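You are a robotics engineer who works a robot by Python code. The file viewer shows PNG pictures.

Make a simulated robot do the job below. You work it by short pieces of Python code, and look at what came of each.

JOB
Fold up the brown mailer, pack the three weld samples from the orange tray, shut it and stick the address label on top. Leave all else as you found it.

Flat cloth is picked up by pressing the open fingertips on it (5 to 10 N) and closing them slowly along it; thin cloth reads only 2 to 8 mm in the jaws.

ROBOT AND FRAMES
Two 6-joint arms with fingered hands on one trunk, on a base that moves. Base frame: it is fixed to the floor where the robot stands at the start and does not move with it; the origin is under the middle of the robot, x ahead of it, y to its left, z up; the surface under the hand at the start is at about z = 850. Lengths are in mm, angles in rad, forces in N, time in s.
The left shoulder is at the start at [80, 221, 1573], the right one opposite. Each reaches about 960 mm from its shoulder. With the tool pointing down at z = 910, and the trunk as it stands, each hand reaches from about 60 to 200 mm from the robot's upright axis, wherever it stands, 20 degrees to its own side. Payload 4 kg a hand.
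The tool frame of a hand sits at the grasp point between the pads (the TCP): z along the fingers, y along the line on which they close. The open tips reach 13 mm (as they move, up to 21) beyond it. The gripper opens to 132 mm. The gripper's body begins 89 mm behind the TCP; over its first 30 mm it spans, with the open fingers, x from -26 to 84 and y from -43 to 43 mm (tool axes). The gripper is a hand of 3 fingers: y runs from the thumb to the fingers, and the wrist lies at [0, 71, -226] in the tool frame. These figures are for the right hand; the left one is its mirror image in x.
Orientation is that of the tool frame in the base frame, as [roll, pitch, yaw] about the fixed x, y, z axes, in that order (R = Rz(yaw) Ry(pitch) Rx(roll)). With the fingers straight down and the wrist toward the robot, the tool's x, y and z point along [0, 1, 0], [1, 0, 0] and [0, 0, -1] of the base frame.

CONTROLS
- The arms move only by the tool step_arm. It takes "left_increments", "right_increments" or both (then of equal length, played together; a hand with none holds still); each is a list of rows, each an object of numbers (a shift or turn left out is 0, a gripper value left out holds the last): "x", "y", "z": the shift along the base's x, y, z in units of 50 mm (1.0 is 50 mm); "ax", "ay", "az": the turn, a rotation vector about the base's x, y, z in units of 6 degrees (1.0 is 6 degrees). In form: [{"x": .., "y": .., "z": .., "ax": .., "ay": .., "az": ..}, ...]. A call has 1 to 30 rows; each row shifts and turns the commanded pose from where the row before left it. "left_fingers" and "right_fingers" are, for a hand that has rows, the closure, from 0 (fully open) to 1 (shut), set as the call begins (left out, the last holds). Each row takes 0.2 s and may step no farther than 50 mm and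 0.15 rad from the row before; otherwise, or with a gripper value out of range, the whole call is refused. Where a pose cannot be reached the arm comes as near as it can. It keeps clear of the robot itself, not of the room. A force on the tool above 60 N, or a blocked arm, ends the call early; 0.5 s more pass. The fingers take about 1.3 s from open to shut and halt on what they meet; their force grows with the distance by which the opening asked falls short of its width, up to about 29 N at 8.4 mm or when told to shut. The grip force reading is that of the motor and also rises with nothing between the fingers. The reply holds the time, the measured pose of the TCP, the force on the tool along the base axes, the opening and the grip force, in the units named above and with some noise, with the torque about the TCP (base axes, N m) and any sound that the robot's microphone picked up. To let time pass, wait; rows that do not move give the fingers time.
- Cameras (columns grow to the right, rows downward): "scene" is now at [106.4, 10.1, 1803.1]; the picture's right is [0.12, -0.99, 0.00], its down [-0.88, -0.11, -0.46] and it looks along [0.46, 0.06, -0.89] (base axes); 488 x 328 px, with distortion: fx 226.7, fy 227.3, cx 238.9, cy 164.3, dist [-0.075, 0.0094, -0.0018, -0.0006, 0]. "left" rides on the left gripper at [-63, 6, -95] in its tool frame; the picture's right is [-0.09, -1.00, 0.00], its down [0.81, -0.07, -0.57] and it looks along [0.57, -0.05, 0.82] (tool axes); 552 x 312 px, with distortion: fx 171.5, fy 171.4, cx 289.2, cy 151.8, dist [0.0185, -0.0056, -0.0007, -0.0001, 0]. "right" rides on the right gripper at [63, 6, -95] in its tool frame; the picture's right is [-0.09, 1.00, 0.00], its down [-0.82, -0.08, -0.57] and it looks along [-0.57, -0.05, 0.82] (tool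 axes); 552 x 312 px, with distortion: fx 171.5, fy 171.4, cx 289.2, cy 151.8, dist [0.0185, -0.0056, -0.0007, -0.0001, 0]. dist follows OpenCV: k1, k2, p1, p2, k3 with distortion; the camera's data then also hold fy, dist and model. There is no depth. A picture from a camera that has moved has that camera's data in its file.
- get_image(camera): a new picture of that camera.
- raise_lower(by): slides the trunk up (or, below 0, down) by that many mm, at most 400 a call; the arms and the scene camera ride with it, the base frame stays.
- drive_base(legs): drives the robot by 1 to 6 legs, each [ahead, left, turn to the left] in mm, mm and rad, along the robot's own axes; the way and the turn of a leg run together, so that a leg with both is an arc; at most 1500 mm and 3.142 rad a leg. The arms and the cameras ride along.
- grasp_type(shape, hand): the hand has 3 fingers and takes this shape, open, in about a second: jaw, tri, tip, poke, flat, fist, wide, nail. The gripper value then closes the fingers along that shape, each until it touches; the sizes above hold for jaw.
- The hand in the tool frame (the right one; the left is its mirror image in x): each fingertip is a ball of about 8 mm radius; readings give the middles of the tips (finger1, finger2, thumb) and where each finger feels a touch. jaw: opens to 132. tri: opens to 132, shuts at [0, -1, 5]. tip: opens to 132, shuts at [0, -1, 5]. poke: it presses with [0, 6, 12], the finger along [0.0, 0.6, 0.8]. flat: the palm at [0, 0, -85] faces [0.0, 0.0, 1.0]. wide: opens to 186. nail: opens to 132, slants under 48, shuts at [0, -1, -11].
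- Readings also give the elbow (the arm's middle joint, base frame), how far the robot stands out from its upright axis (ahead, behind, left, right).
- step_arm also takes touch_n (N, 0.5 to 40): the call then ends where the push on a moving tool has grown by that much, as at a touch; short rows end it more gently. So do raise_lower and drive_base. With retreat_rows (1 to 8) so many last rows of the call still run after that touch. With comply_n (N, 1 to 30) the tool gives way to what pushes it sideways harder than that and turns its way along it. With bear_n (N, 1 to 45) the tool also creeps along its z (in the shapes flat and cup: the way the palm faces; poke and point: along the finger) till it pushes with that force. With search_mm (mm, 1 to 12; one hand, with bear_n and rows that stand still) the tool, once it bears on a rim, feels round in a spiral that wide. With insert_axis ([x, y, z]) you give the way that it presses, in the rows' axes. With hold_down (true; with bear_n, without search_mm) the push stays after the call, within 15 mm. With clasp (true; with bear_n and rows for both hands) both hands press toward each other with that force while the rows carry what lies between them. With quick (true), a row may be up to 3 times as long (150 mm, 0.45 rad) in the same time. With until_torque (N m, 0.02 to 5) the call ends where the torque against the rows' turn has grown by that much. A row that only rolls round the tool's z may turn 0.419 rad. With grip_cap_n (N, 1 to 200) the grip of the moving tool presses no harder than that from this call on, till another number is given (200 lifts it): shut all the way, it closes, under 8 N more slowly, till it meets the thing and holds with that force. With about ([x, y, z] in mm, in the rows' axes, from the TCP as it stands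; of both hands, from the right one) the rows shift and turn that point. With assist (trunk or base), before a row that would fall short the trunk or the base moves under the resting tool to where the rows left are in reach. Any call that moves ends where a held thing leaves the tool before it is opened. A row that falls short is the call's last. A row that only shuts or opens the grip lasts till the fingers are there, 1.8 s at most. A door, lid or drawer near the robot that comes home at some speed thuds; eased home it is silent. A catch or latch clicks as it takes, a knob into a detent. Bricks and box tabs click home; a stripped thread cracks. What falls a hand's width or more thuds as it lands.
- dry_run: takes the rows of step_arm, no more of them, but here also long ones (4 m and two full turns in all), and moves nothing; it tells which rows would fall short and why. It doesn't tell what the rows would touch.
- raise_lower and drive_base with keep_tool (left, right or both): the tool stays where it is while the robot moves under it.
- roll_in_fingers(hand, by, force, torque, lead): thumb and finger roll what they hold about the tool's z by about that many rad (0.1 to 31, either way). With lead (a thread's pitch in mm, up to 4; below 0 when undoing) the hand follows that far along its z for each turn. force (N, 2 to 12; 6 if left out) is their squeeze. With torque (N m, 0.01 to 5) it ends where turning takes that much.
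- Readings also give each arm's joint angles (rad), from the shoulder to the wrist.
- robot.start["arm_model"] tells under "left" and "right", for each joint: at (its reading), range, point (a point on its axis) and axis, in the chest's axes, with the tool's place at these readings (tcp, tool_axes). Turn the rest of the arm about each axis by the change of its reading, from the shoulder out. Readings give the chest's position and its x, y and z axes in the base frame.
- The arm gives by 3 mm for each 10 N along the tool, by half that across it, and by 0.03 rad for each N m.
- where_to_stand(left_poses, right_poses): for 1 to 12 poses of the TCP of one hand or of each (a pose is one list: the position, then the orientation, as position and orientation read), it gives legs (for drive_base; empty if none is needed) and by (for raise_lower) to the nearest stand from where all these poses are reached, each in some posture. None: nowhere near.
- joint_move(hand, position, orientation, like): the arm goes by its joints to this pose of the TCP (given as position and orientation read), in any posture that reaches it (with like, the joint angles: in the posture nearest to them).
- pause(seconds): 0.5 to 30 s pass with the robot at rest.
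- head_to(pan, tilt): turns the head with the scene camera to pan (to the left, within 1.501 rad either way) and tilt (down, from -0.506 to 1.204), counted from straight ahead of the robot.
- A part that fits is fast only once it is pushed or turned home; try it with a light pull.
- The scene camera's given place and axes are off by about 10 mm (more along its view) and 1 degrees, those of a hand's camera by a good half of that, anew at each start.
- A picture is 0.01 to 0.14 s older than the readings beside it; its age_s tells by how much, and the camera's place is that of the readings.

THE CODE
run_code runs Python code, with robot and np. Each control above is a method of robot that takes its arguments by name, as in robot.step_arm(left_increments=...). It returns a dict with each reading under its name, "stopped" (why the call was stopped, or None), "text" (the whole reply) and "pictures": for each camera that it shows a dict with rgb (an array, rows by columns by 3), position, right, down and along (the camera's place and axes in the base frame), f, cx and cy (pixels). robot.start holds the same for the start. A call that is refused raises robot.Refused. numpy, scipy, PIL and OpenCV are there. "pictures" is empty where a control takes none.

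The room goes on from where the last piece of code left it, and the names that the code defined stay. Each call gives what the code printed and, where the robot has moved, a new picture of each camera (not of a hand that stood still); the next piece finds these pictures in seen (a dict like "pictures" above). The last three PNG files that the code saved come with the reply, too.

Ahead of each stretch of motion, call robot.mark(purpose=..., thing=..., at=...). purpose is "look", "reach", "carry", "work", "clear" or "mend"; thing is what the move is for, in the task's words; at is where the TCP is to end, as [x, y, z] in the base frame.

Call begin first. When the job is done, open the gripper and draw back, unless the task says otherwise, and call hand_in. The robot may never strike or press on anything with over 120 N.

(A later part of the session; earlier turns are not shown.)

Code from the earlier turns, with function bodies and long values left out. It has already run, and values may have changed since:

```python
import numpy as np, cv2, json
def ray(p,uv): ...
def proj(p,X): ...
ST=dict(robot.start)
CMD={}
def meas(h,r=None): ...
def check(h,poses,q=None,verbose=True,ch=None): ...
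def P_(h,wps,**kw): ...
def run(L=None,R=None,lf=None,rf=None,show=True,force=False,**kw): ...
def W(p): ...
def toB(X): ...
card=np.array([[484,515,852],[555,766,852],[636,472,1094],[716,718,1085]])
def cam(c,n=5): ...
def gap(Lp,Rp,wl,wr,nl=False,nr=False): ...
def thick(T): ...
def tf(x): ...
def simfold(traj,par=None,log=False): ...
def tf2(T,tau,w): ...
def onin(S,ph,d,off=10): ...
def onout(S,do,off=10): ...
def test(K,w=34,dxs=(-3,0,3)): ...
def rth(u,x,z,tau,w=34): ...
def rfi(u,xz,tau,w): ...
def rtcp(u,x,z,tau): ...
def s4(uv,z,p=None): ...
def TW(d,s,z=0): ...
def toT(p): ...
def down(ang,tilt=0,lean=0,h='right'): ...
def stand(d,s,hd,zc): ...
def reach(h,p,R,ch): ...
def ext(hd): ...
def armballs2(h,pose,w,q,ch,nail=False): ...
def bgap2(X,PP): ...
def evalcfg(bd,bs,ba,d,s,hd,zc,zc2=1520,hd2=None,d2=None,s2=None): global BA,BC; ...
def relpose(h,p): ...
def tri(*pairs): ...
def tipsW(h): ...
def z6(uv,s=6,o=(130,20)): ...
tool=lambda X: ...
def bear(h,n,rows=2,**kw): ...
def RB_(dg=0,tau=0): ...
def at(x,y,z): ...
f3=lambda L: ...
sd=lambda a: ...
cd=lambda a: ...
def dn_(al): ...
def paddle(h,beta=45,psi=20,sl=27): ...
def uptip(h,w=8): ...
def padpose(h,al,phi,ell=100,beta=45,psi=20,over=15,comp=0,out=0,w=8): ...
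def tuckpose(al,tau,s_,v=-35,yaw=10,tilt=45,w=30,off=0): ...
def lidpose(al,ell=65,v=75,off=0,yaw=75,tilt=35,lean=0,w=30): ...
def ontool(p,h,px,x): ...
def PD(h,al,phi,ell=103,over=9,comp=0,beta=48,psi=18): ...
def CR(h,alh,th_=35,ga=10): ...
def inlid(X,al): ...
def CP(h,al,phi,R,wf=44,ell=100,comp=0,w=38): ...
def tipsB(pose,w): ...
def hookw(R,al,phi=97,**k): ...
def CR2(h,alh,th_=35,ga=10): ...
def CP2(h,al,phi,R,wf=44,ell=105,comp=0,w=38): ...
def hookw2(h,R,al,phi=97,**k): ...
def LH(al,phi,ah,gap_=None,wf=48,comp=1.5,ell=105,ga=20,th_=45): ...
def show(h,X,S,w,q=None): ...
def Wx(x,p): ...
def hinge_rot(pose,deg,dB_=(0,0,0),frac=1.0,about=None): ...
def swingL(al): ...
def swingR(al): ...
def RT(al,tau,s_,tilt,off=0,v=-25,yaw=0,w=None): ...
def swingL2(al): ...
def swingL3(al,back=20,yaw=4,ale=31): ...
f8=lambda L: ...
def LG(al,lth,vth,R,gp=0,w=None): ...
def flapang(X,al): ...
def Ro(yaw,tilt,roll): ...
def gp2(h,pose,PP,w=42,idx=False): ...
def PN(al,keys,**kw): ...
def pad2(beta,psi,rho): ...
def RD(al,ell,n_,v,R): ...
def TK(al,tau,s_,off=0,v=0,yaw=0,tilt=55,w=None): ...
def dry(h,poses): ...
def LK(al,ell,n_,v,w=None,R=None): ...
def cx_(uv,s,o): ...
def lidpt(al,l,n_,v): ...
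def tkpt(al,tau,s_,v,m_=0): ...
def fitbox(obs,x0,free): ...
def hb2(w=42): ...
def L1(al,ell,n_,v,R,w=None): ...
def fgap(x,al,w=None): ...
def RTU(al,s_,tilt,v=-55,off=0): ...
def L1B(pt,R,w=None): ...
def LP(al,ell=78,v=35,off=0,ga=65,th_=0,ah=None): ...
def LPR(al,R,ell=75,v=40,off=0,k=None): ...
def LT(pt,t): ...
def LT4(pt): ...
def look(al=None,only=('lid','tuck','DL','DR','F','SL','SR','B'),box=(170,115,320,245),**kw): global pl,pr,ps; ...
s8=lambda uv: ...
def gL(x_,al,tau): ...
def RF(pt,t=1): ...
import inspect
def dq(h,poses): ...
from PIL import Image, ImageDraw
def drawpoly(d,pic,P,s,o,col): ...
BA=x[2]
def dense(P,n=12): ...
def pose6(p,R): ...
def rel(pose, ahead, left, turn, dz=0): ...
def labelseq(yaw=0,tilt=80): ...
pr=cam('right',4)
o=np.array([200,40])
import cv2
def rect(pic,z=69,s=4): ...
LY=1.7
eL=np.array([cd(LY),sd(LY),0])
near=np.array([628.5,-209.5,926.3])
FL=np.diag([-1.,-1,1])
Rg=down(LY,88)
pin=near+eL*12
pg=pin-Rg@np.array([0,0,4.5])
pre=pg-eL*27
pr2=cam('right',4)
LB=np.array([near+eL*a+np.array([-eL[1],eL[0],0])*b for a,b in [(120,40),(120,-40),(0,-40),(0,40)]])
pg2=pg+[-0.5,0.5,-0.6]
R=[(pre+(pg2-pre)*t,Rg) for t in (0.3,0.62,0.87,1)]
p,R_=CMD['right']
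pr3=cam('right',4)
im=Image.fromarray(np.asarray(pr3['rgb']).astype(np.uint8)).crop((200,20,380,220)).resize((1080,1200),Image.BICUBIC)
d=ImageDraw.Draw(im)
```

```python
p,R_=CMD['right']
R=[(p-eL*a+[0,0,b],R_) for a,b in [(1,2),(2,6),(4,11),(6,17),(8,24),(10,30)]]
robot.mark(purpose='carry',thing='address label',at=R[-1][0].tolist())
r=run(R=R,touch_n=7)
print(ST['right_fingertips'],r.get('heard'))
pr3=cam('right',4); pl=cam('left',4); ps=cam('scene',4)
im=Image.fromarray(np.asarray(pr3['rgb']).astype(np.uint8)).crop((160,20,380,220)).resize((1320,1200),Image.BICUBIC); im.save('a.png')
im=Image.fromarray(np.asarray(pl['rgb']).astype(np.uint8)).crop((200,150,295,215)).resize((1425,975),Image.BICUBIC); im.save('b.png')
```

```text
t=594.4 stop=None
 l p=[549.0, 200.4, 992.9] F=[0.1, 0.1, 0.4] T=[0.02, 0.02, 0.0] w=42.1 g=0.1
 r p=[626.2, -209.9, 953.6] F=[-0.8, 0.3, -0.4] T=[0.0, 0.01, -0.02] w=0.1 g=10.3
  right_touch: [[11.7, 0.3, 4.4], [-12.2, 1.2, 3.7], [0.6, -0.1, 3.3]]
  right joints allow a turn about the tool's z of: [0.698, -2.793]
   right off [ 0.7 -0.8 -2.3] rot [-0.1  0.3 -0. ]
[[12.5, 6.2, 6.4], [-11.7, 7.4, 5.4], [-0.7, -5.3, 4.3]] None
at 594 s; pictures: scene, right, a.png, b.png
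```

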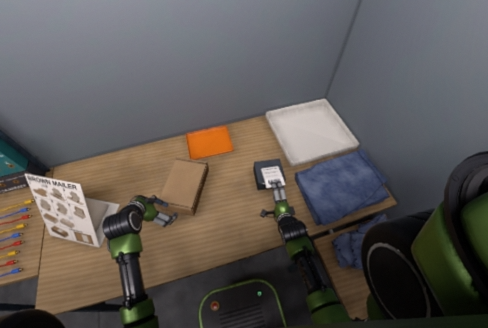

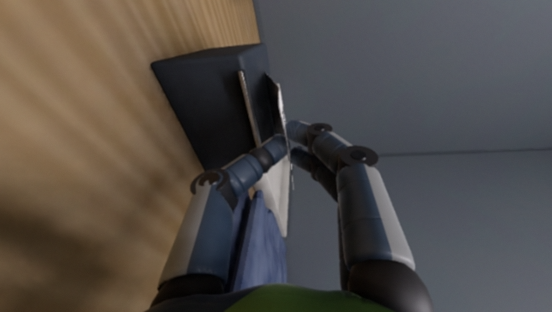

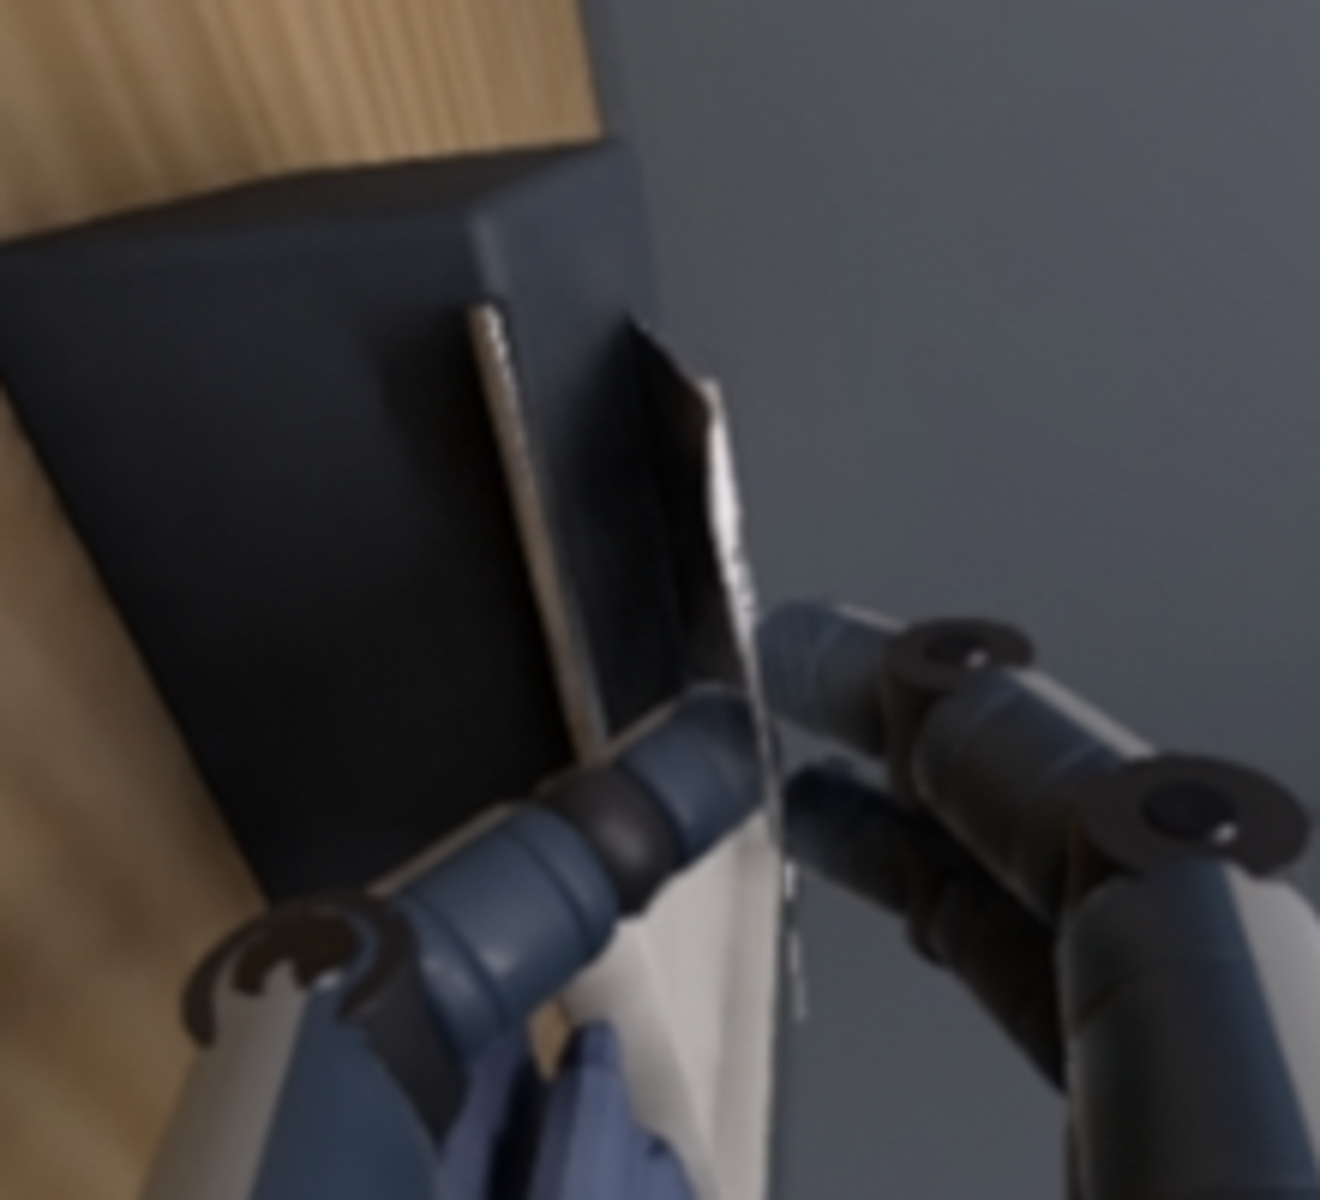

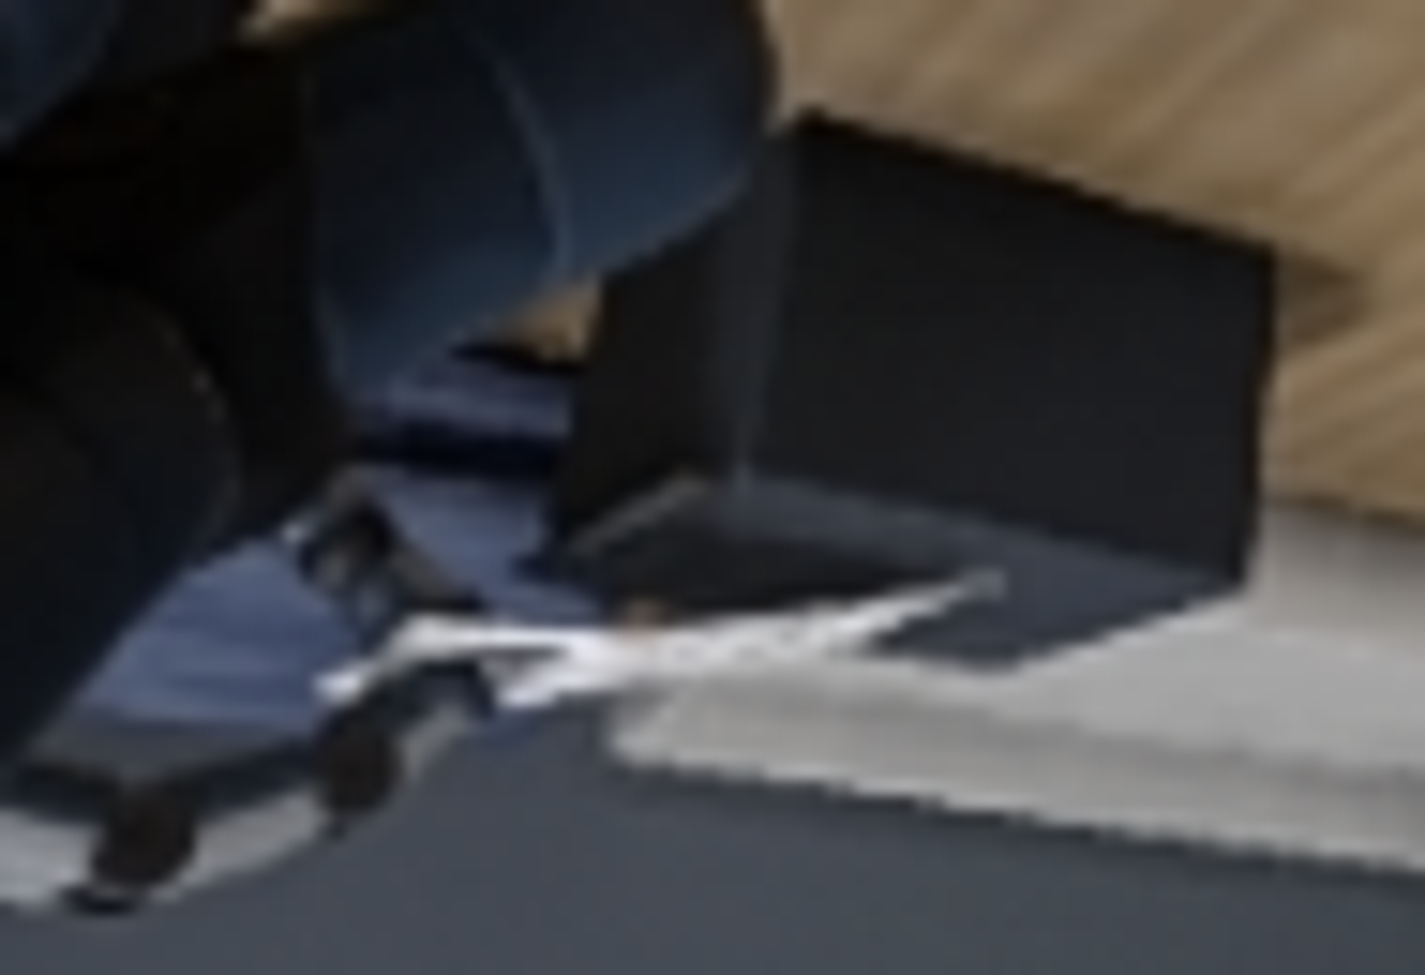

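```python
BC=W([0,10,0]); print(BC,BA)
Rl=down(35,0,h='left')@FL
Rh=down(BA,80); pinH=W([-50,-19,69+85]); hR=(pinH-Rh@np.array([0,0,4.5]),Rh)
p,R_=CMD['right']
R=P_('right',[(p+[-5,5,25],R_),(p+[0,40,55],down(12,86)),(np.array([655,-30,1012.]),down(45,83)),hR],n=16)
L=P_('left',[(W([62,105,165]),Rl)],n=16)
print(check('right',R,verbose=False)[1:],dq('right',R),check('left',L,verbose=False)[1:],dq('left',L),gap(L,R,14,2))
robot.mark(purpose='carry',thing='address label',at=hR[0].tolist())
WL=14
r=run(L=L,R=R,lf=1-WL/132)
look(-1,only=('lid','F','SL','SR','B'),tuck=88,box=(130,120,280,250))
```

```text
[704.3 172.4 849.9] 72.29740974923821
([], np.float64(0.6592708079065397)) every row is in reach ([], np.float64(0.36012495930529154)) every row is in reach [299, 296, 293, 286, 278, 270, 262, 254, 242, 225, 207, 189, 172, 156, 140, 126]
t=598.9 stop=None
 l p=[621.9, 265.3, 1014.1] F=[0.5, 0.5, -0.2] T=[0.0, 0.02, -0.02] w=14.6 g=0.1
 r p=[706.7, 115.7, 1005.1] F=[-0.9, -0.4, 0.2] T=[-0.03, 0.03, 0.0] w=0.1 g=9.9
  right_touch: [[12.0, 0.1, 4.3], [-11.9, 1.1, 4.4], [0.0, -0.2, 3.5]]
  left joints allow a turn about the tool's z of: [0.349, -1.222]
  right joints allow a turn about the tool's z of: [4.538, -1.222]
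   left off [-1.2  1.9 -0.8] rot [ 0.1  0.3 -0.4]
   right off [0.9 1.  0.4] rot [ 0.1  0.2 -0.2]
at 599 s; pictures: scene, right, left, a.png, b.png, c.png
```

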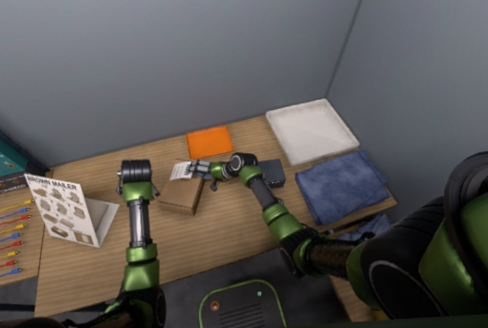

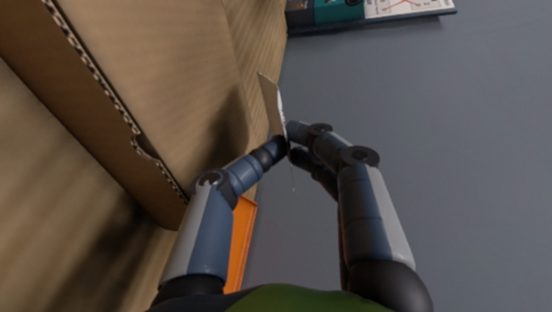

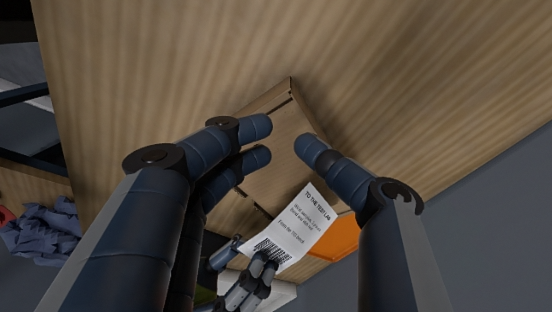

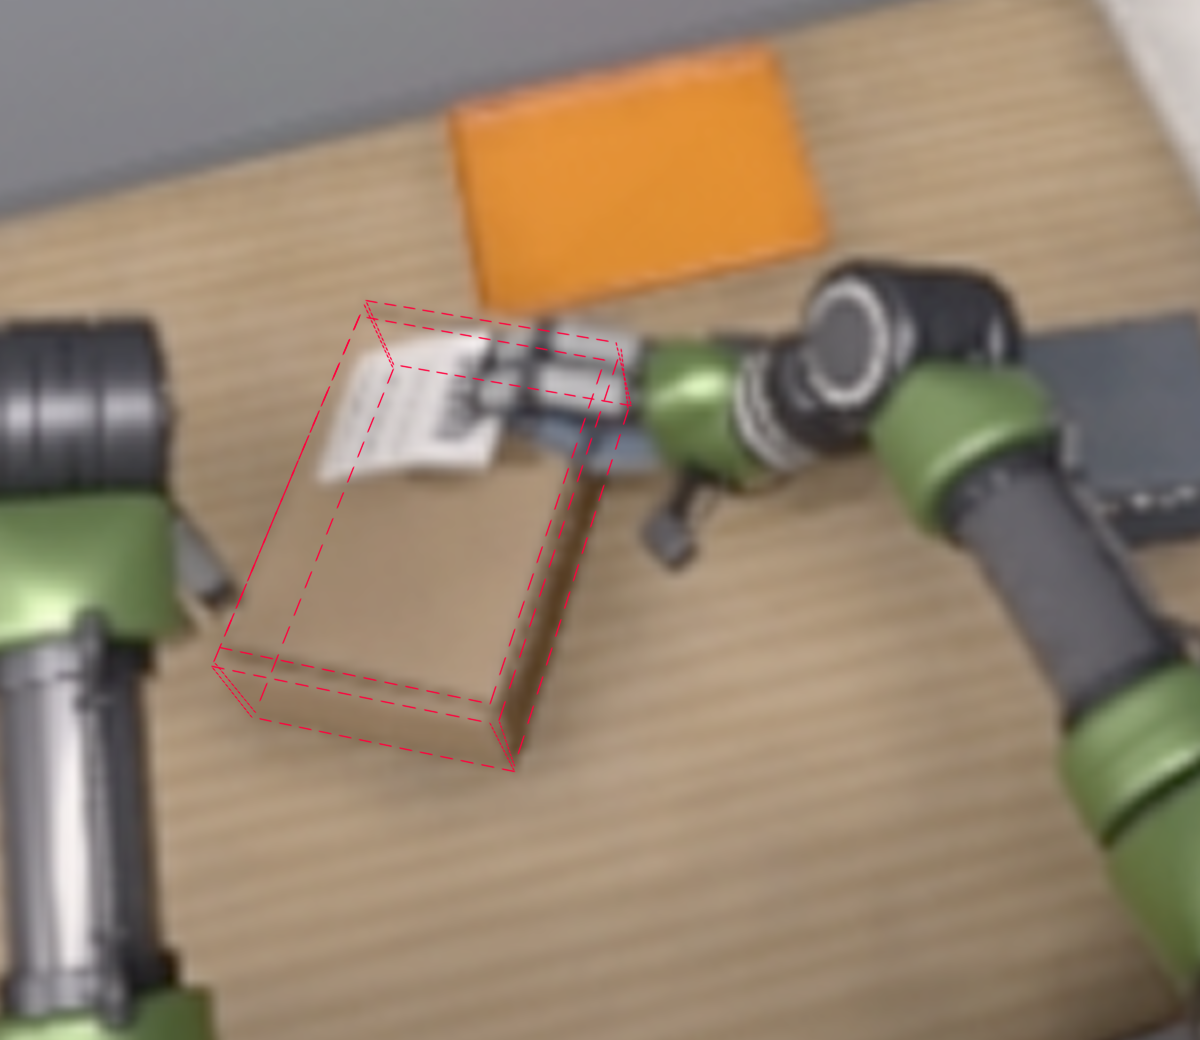

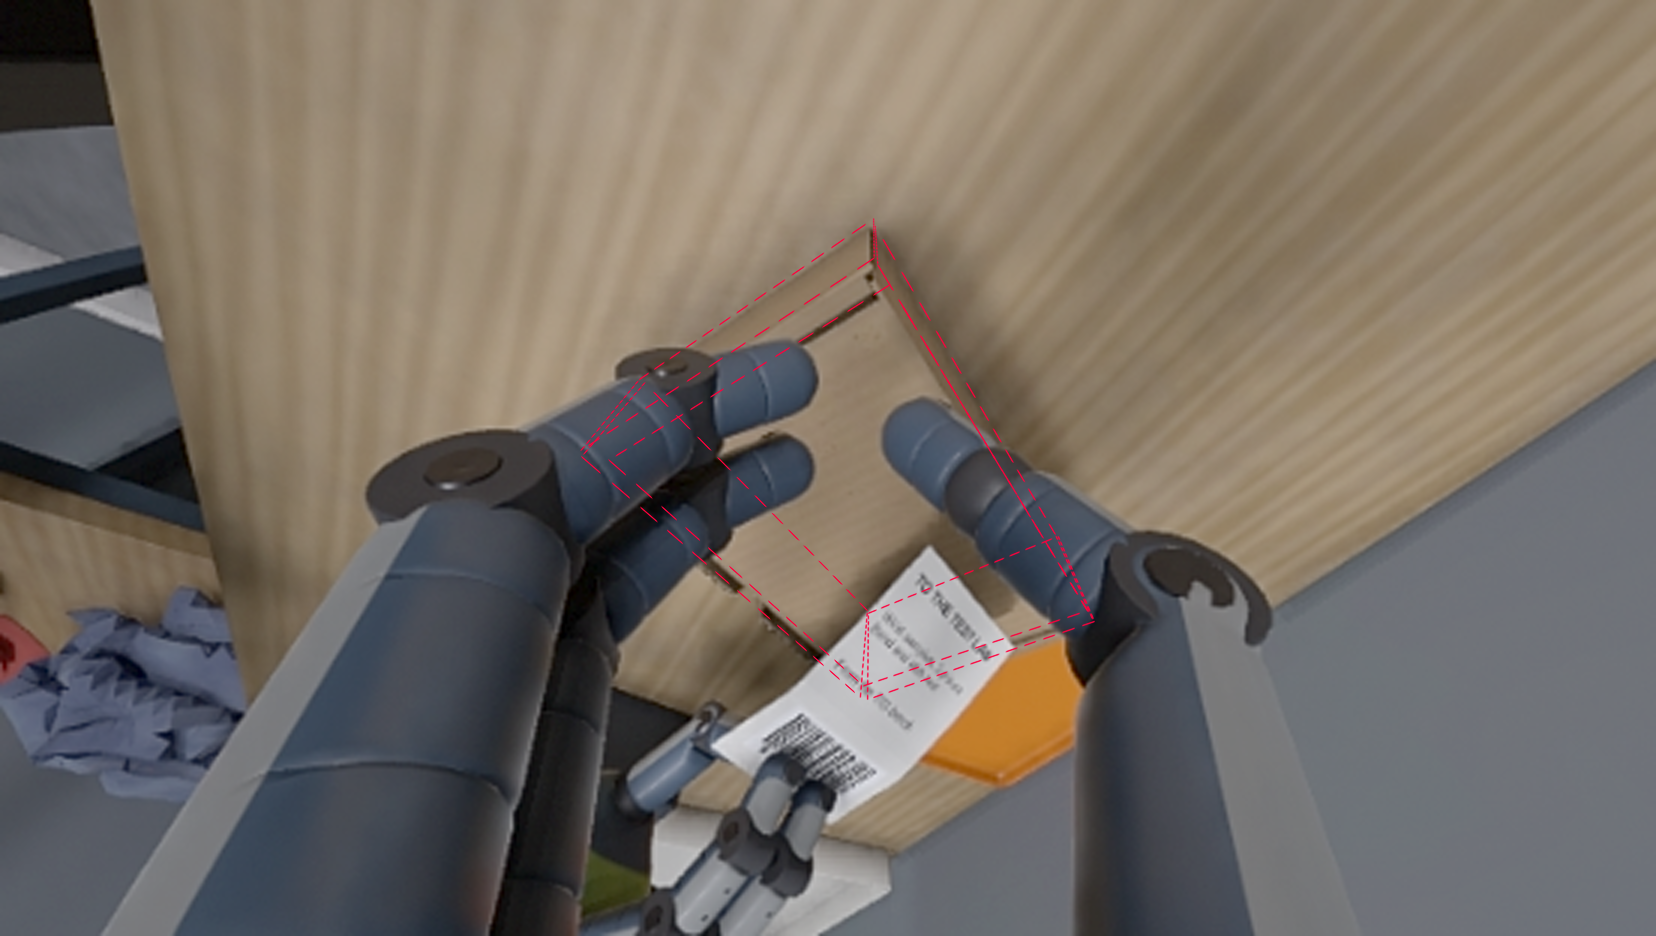

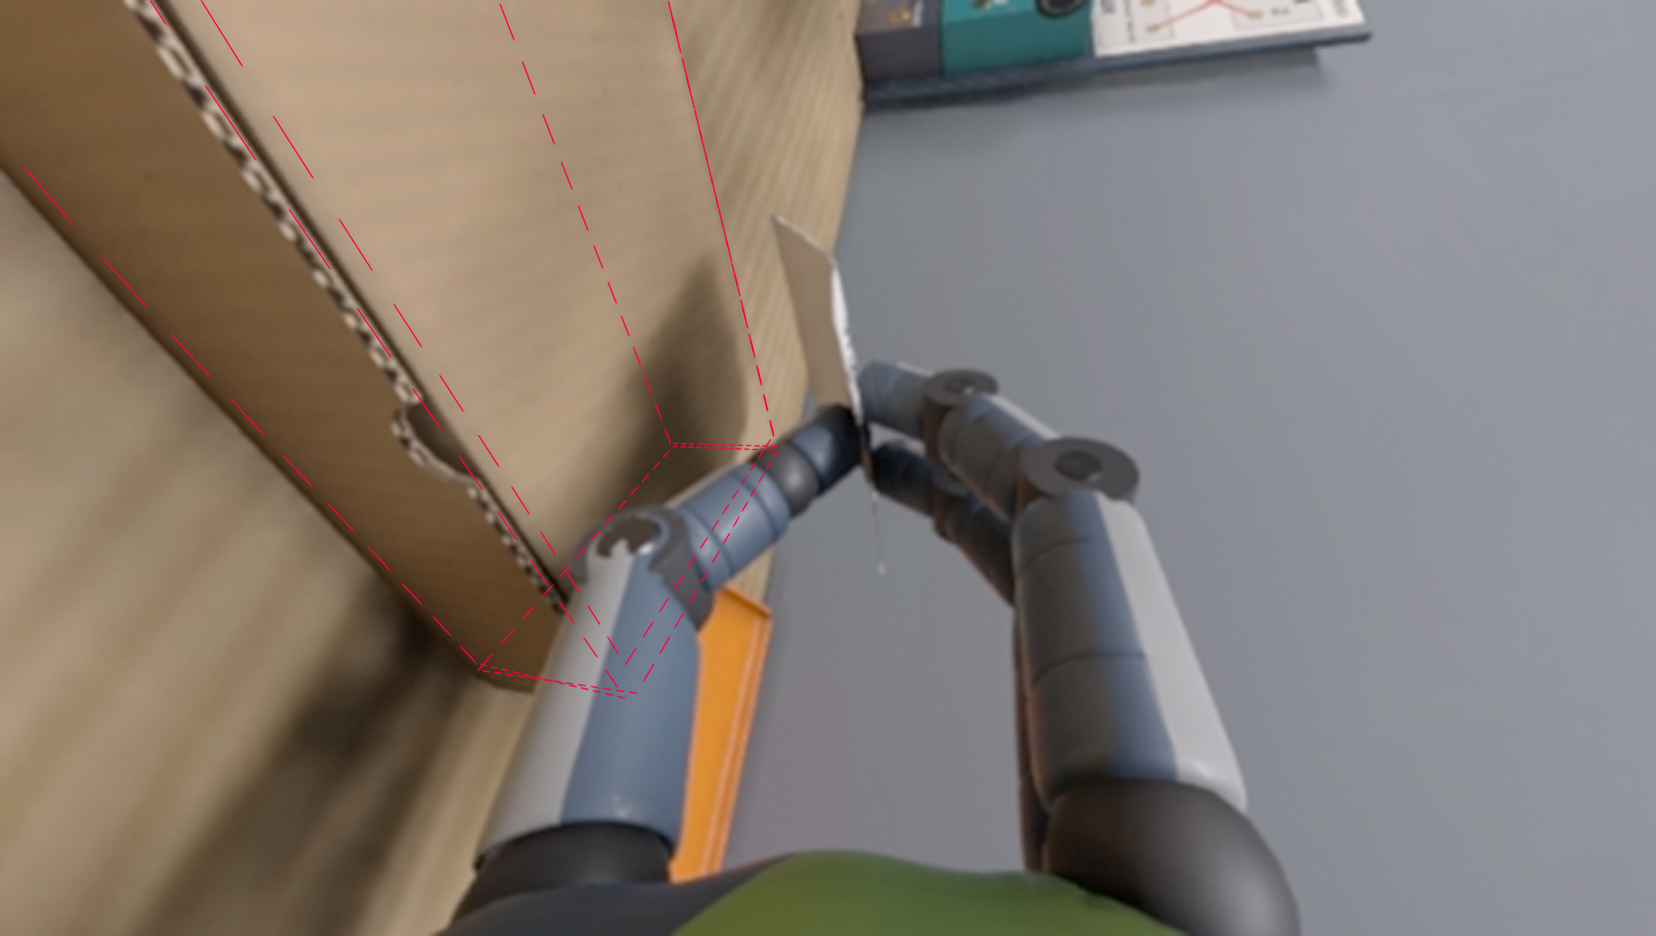

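```python
so=np.array([130,120])
obs=[(pl,f3((872,262)),np.array([76,117,71]),1),(pl,f3((876,297)),np.array([73,106,70]),1),(pl,f3((752,598)),np.array([-78,0,68]),0.7),
     (pr,f3((416,398)),np.array([-79,11,68]),1),(pr,f3((472,482)),np.array([-79,-11,68]),1),(pr,f3((487,683)),np.array([-76.5,-117,0]),0.7),
     (ps,cx_((213,670),8,so),np.array([75,117.5,70]),1),(ps,cx_((513,772),8,so),np.array([-76,117.5,0]),1),(ps,cx_((366,303),8,so),np.array([75,-117.5,70]),0.7)]
x=fitbox(obs,[BC[0],BC[1],BA,0,90],[0,1,2]); print(toB([x[0],x[1],849.9]))
BC=np.array([x[0],x[1],849.9]); BA=x[2]
for k,prs in dict(fl=[(pl,f3((930,546))),(pr,f3((774,216))),(ps,cx_((316,484),8,so))],fr=[(pl,f3((1016,646))),(ps,cx_((362,357),8,so))],nl=[(pl,f3((710,748))),(ps,cx_((490,470),8,so))],k1=[(pl,f3((792,689))),(ps,cx_((425,467),8,so))]).items():
    X,e=tri(*prs); print(k,toB(X).round(1),e)
X,e=tri((pr,f3((774,216))),(ps,cx_((316,484),8,so))); print(toB(X).round(1),e)
print('pinch',toB(meas('right')[0]+meas('right')[1]@np.array([0,0,4.5])).round(1))
im=Image.fromarray(np.asarray(pl['rgb']).astype(np.uint8)).crop((225,170,350,290)).resize((1125,1080),Image.BICUBIC); im.save('a.png')
```

```text
fit [707.2 170.7  73.2   0.   90. ] res [-0.6, 0.1, 1.4, -1.3, 0.2, 1.5, -0.5, 0.8, 0.2, -0.3, -0.9, -0.9, 0.2, -0.4, 1.2, -0.4, -0.0, -0.9]
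[-0.7 -3.3  0. ]
fl [ 42.3  21.3 106.9] [0.7, 2.8, 2.9]
fr [ 44.1 -53.  109.2] [0.1, 0.1]
nl [-60.   22.2 155.8] [2.5, 2.5]
k1 [-23.5  20.9 143.9] [2.1, 2.1]
[ 44.   20.7 105.5] [2.7, 2.7]
pinch [-48.4 -15.5 154.4]
at 599 s; pictures: a.png
```

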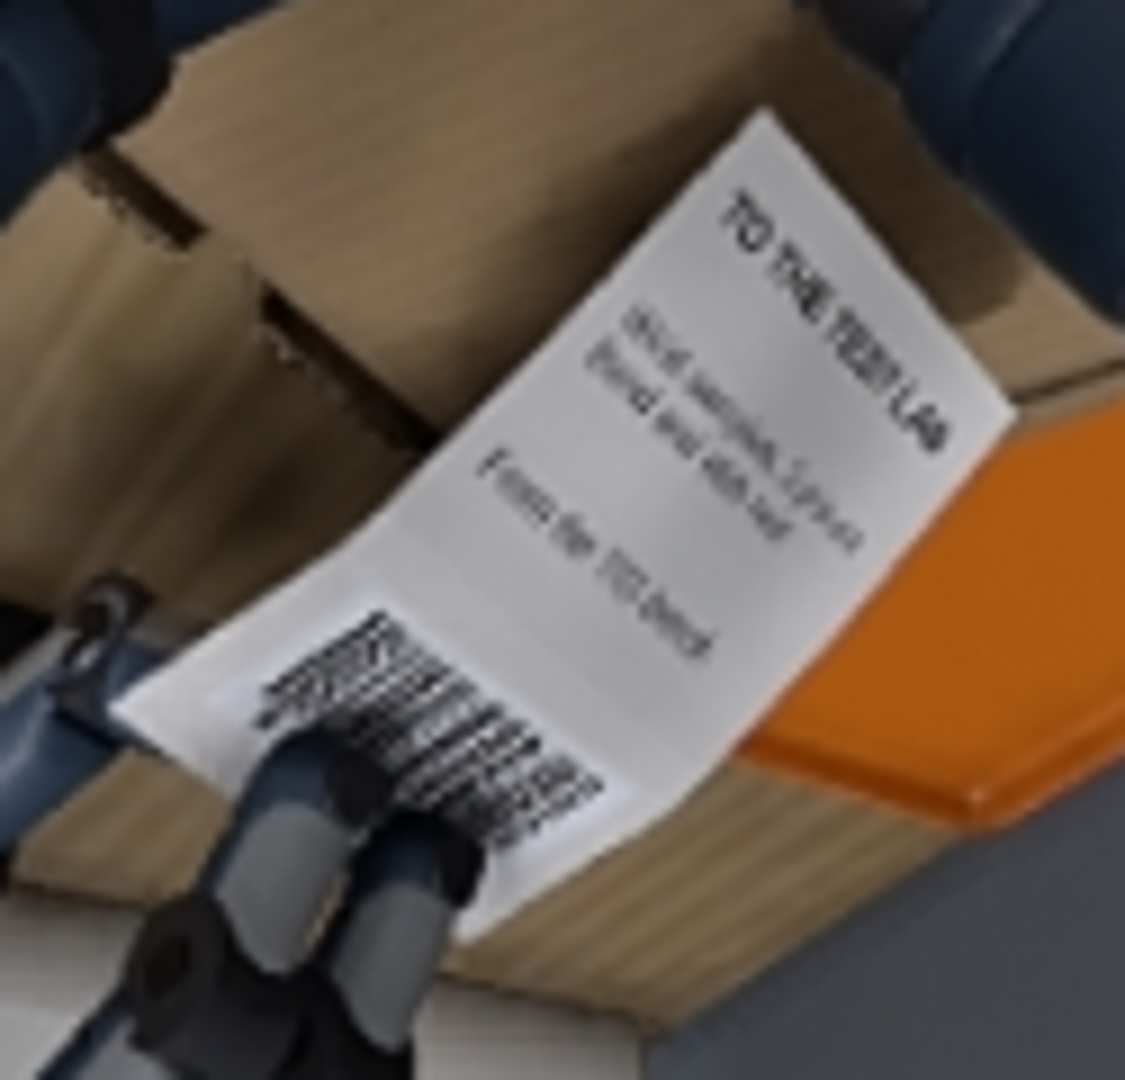

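```python
print(type(card), getattr(card,'shape',None), getattr(card,'size',None))
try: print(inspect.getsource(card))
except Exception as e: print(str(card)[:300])
pc=cam('scene',12); I=np.asarray(pc['rgb']).astype(np.float32)
Q=np.array([cx_(q,12,np.array([20,168])) for q in [(55,62),(722,187),(950,952),(362,808)]])
rays=ray(pc,Q); 
# homography in undistorted camera coordinates
ax=np.array([pc['right'],pc['down'],pc['along']]); rc=rays@ax.T; nq=(rc[:,:2]/rc[:,2:]).astype(np.float32)
Hh=cv2.getPerspectiveTransform(np.float32([[0,0],[840,0],[840,1188],[0,1188]]),nq)
U,V=np.meshgrid(np.arange(840),np.arange(1188)); n_=cv2.perspectiveTransform(np.stack([U,V],-1).astype(np.float32).reshape(-1,1,2),Hh).reshape(-1,2)
P=np.array(pc['position'])+np.c_[n_,np.ones(len(n_))]@ax*800; uv=proj(pc,P).reshape(1188,840,2).astype(np.float32)
J=cv2.remap(I,uv[...,0],uv[...,1],cv2.INTER_CUBIC); Image.fromarray(np.clip(J,0,255).astype(np.uint8)).save('a.png')
if hasattr(card,'save'): card.save('b.png')
elif isinstance(card,np.ndarray) and card.ndim==3: Image.fromarray(np.clip(card,0,255).astype(np.uint8)).save('b.png')
```

```text
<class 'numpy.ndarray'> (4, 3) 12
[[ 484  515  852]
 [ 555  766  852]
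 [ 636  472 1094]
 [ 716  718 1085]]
at 599 s; pictures: a.png
```

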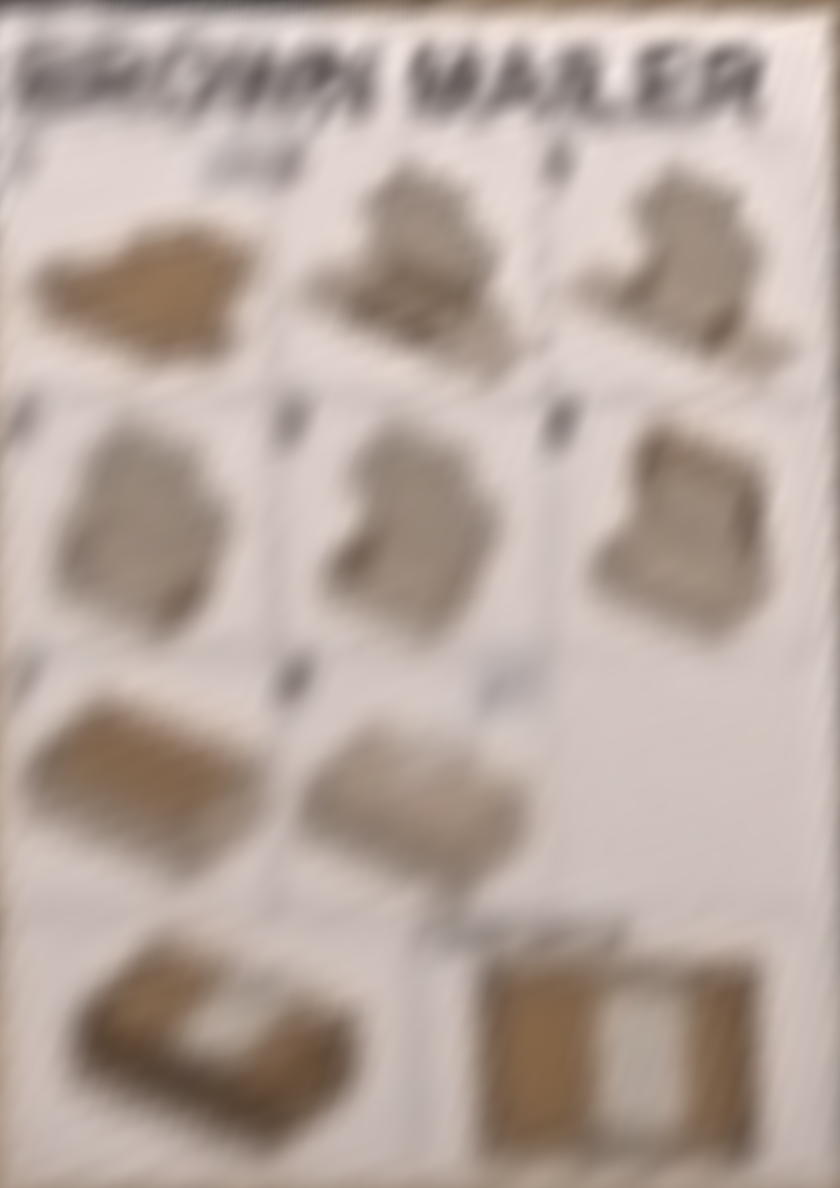

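```python
def PIN(ptB,tilt,yaw=None):
    R_=down(73.0 if yaw is None else yaw,tilt); return (W(ptB)-R_@np.array([0,0,4.5]),R_)
errR=toB(meas('right')[0])-toB(CMD['right'][0]); print(errR)
R=P_('right',[PIN(np.array([-35.5,-19.5,123.0])-errR*0.7,80)],n=6)
L=P_('left',[(W([56,42,135]),Rl)],n=6)
print(dq('right',R),dq('left',L),gap(L,R,14,2))
robot.mark(purpose='carry',thing='address label',at=R[-1][0].tolist())
r=run(L=L,R=R)
def labov(pic,s,box,name,extra=()):
    im=Image.fromarray(np.asarray(pic['rgb']).astype(np.uint8)).crop(box).resize(((box[2]-box[0])*s,(box[3]-box[1])*s),Image.BICUBIC); d=ImageDraw.Draw(im)
    drawpoly(d,pic,dense([W([u,v,69.5]) for u,v in [(57,18),(57,-58),(-57,-58),(-57,18)]]),s,box[:2],(0,255,0))
    drawpoly(d,pic,dense([W([u,v,z]) for u,v,z in [(75,106,70),(75,-106,70),(-72,-106,68),(-72,106,68)]]),s,box[:2],(255,0,0)); im.save(name)
ps=cam('scene',5); pl=cam('left',4); pr=cam('right',4)
labov(ps,12,(140,140,230,225),'a.png'); labov(pl,5,(170,40,430,290),'b.png'); labov(pr,5,(110,0,350,230),'c.png')
```

```text
[ 1.2 -0.5  0.4]
every row is in reach every row is in reach [115, 105, 95, 86, 76, 67]
t=600.5 stop=None
 l p=[681.6, 236.9, 984.5] F=[0.3, 0.3, -0.6] T=[-0.02, -0.01, -0.01] w=14.6 g=0.2
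 r p=[714.5, 126.4, 973.3] F=[0.1, 0.5, 0.2] T=[-0.01, -0.01, 0.01] w=0.1 g=9.2
  right_touch: [[11.5, 0.5, 5.0], [-12.1, 1.0, 4.2], [0.1, 0.0, 3.7]]
  left joints allow a turn about the tool's z of: [0.349, -1.396]
  right joints allow a turn about the tool's z of: [1.396, -1.047]
   left off [-1.5  0.5 -0.4] rot [ 0.1  0.3 -0.4]
   right off [ 0.8  0.2 -0.1] rot [ 0.2  0.3 -0.3]
at 601 s; pictures: scene, right, left, a.png, b.png, c.png
```

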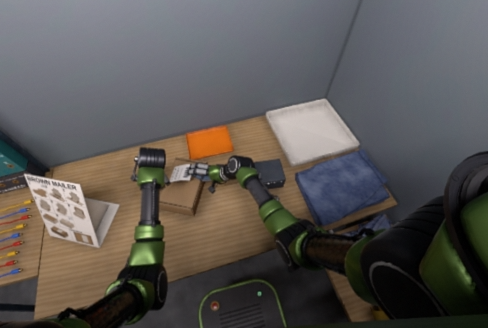

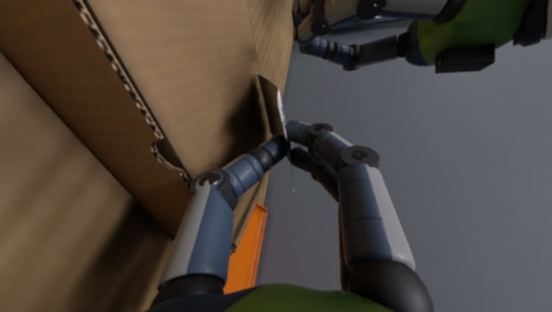

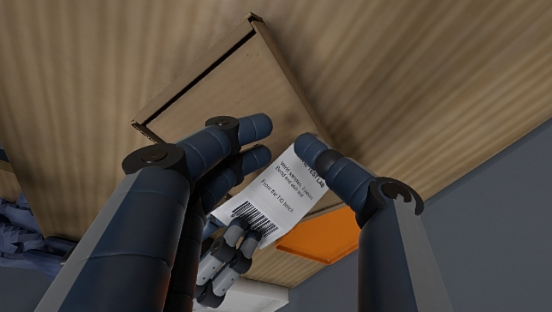

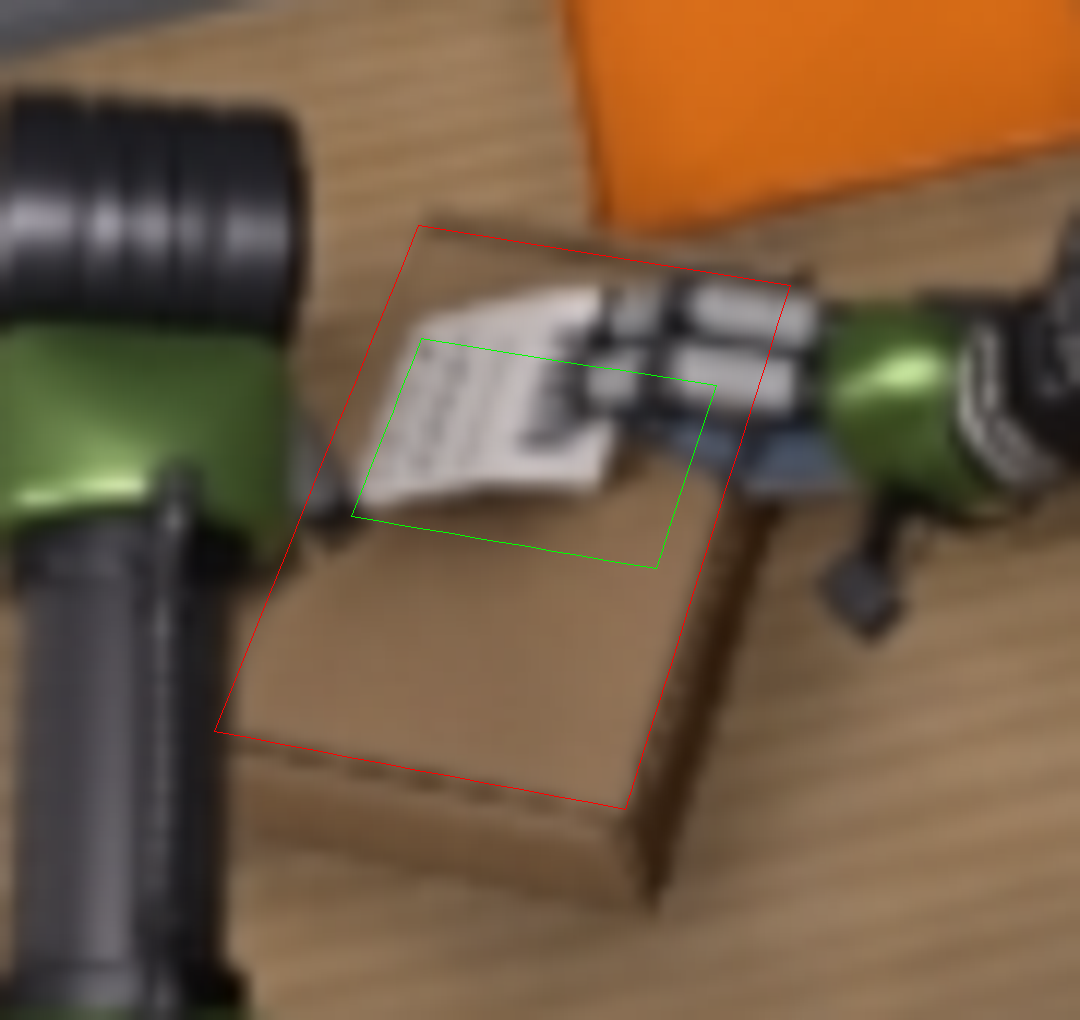

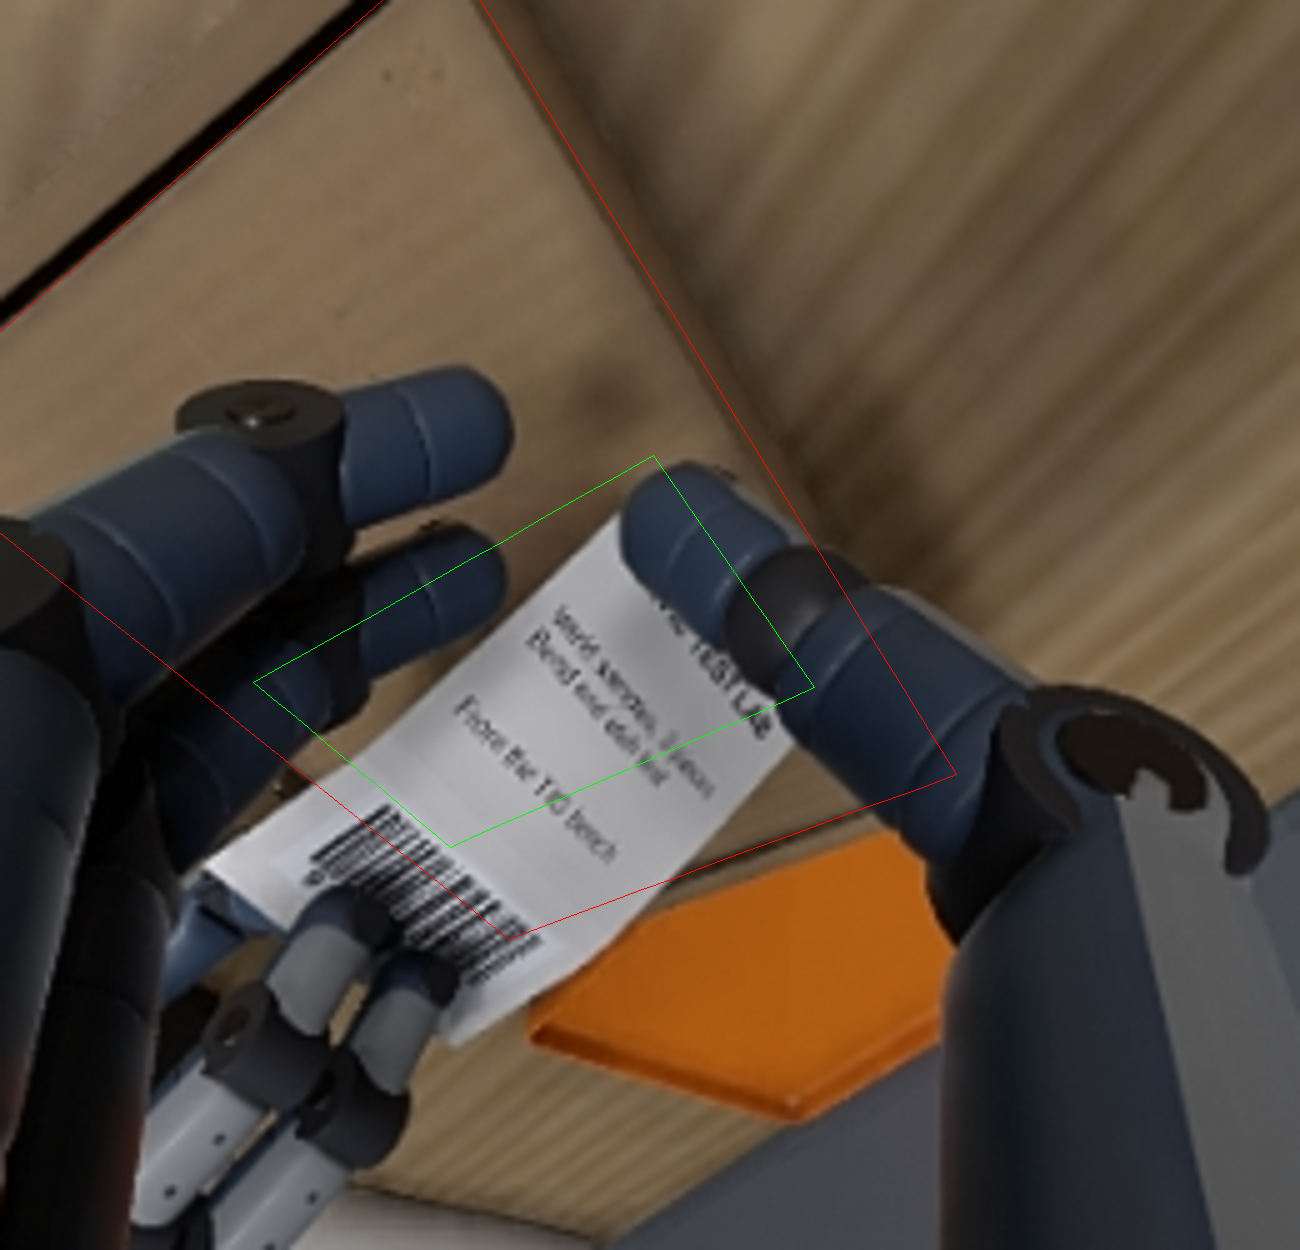

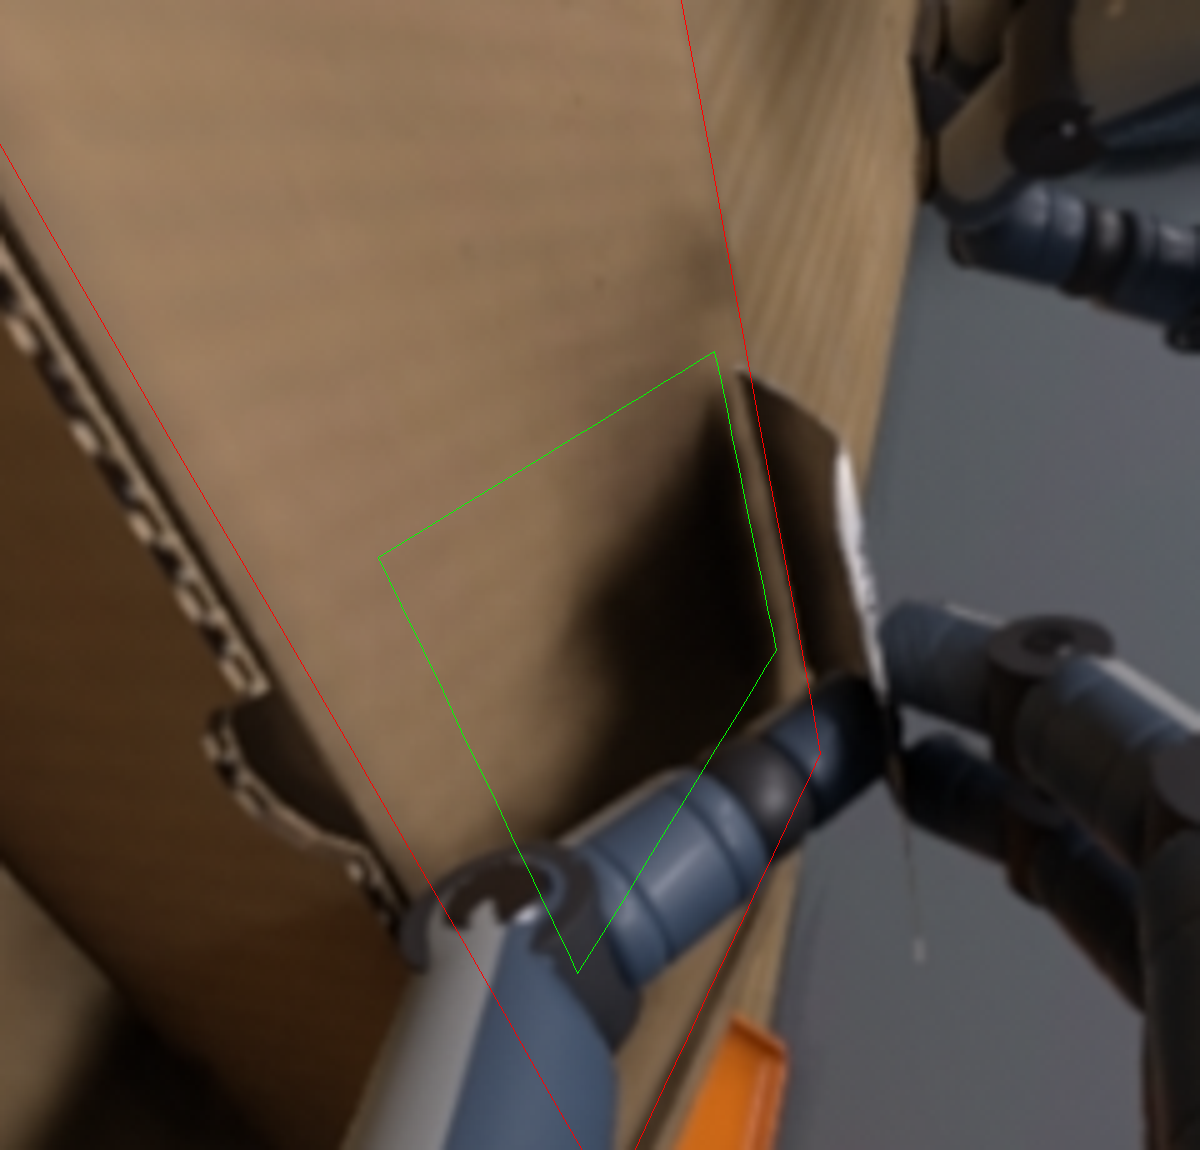

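```python
e_=errR*0.7
R=[PIN(np.array([u,-19.0,z])-e_,t) for u,z,t in [(-35.5,120,80),(-35.5,116.5,79),(-36,113,76),(-36.7,110,72),(-37.4,107.3,68),(-38,105.3,65),(-38.3,104.5,64)]]
L=P_('left',[(W([48,-5,122]),Rl),(W([43,-22,100]),Rl)],n=7)
print(dq('right',R),dq('left',L),gap(L+[(W([41,-22,82]),Rl)],R,14,2),[min(gp2('right',p,PN(0,('lid','F')),w=8).values()) for p in R])
robot.mark(purpose='carry',thing='address label',at=R[-1][0].tolist())
r=run(L=L,R=R)
ps=cam('scene',5); pl=cam('left',4); pr=cam('right',4)
labov(ps,12,(140,140,230,225),'a.png'); labov(pl,5,(170,40,430,290),'b.png'); labov(pr,5,(110,0,350,230),'c.png')
```

```text
every row is in reach every row is in reach [59, 52, 47, 42, 39, 34, 30, 20] [5.8, 3.2, 2.6, 3.9, 4.0, 3.9, 3.8]
t=602.5 stop=None
 l p=[740.5, 206.0, 950.2] F=[-0.1, 0.2, -0.4] T=[0.0, 0.0, -0.03] w=14.6 g=0.1
 r p=[714.5, 121.9, 955.4] F=[0.4, -0.1, -0.6] T=[0.04, -0.01, 0.01] w=0.1 g=9.4
  right_touch: [[11.4, -0.3, 5.4], [-12.2, 1.2, 3.9], [0.5, 0.1, 3.7]]
  left joints allow a turn about the tool's z of: [0.524, -1.571]
  right joints allow a turn about the tool's z of: [4.363, -1.396]
   left off [-0.2  0.5  0.3] rot [ 0.1  0.3 -0.2]
   right off [ 2.  -2.1 -0.7] rot [-0.1  0.  -0.1]
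at 602 s; pictures: scene, right, left, a.png, b.png, c.png
```

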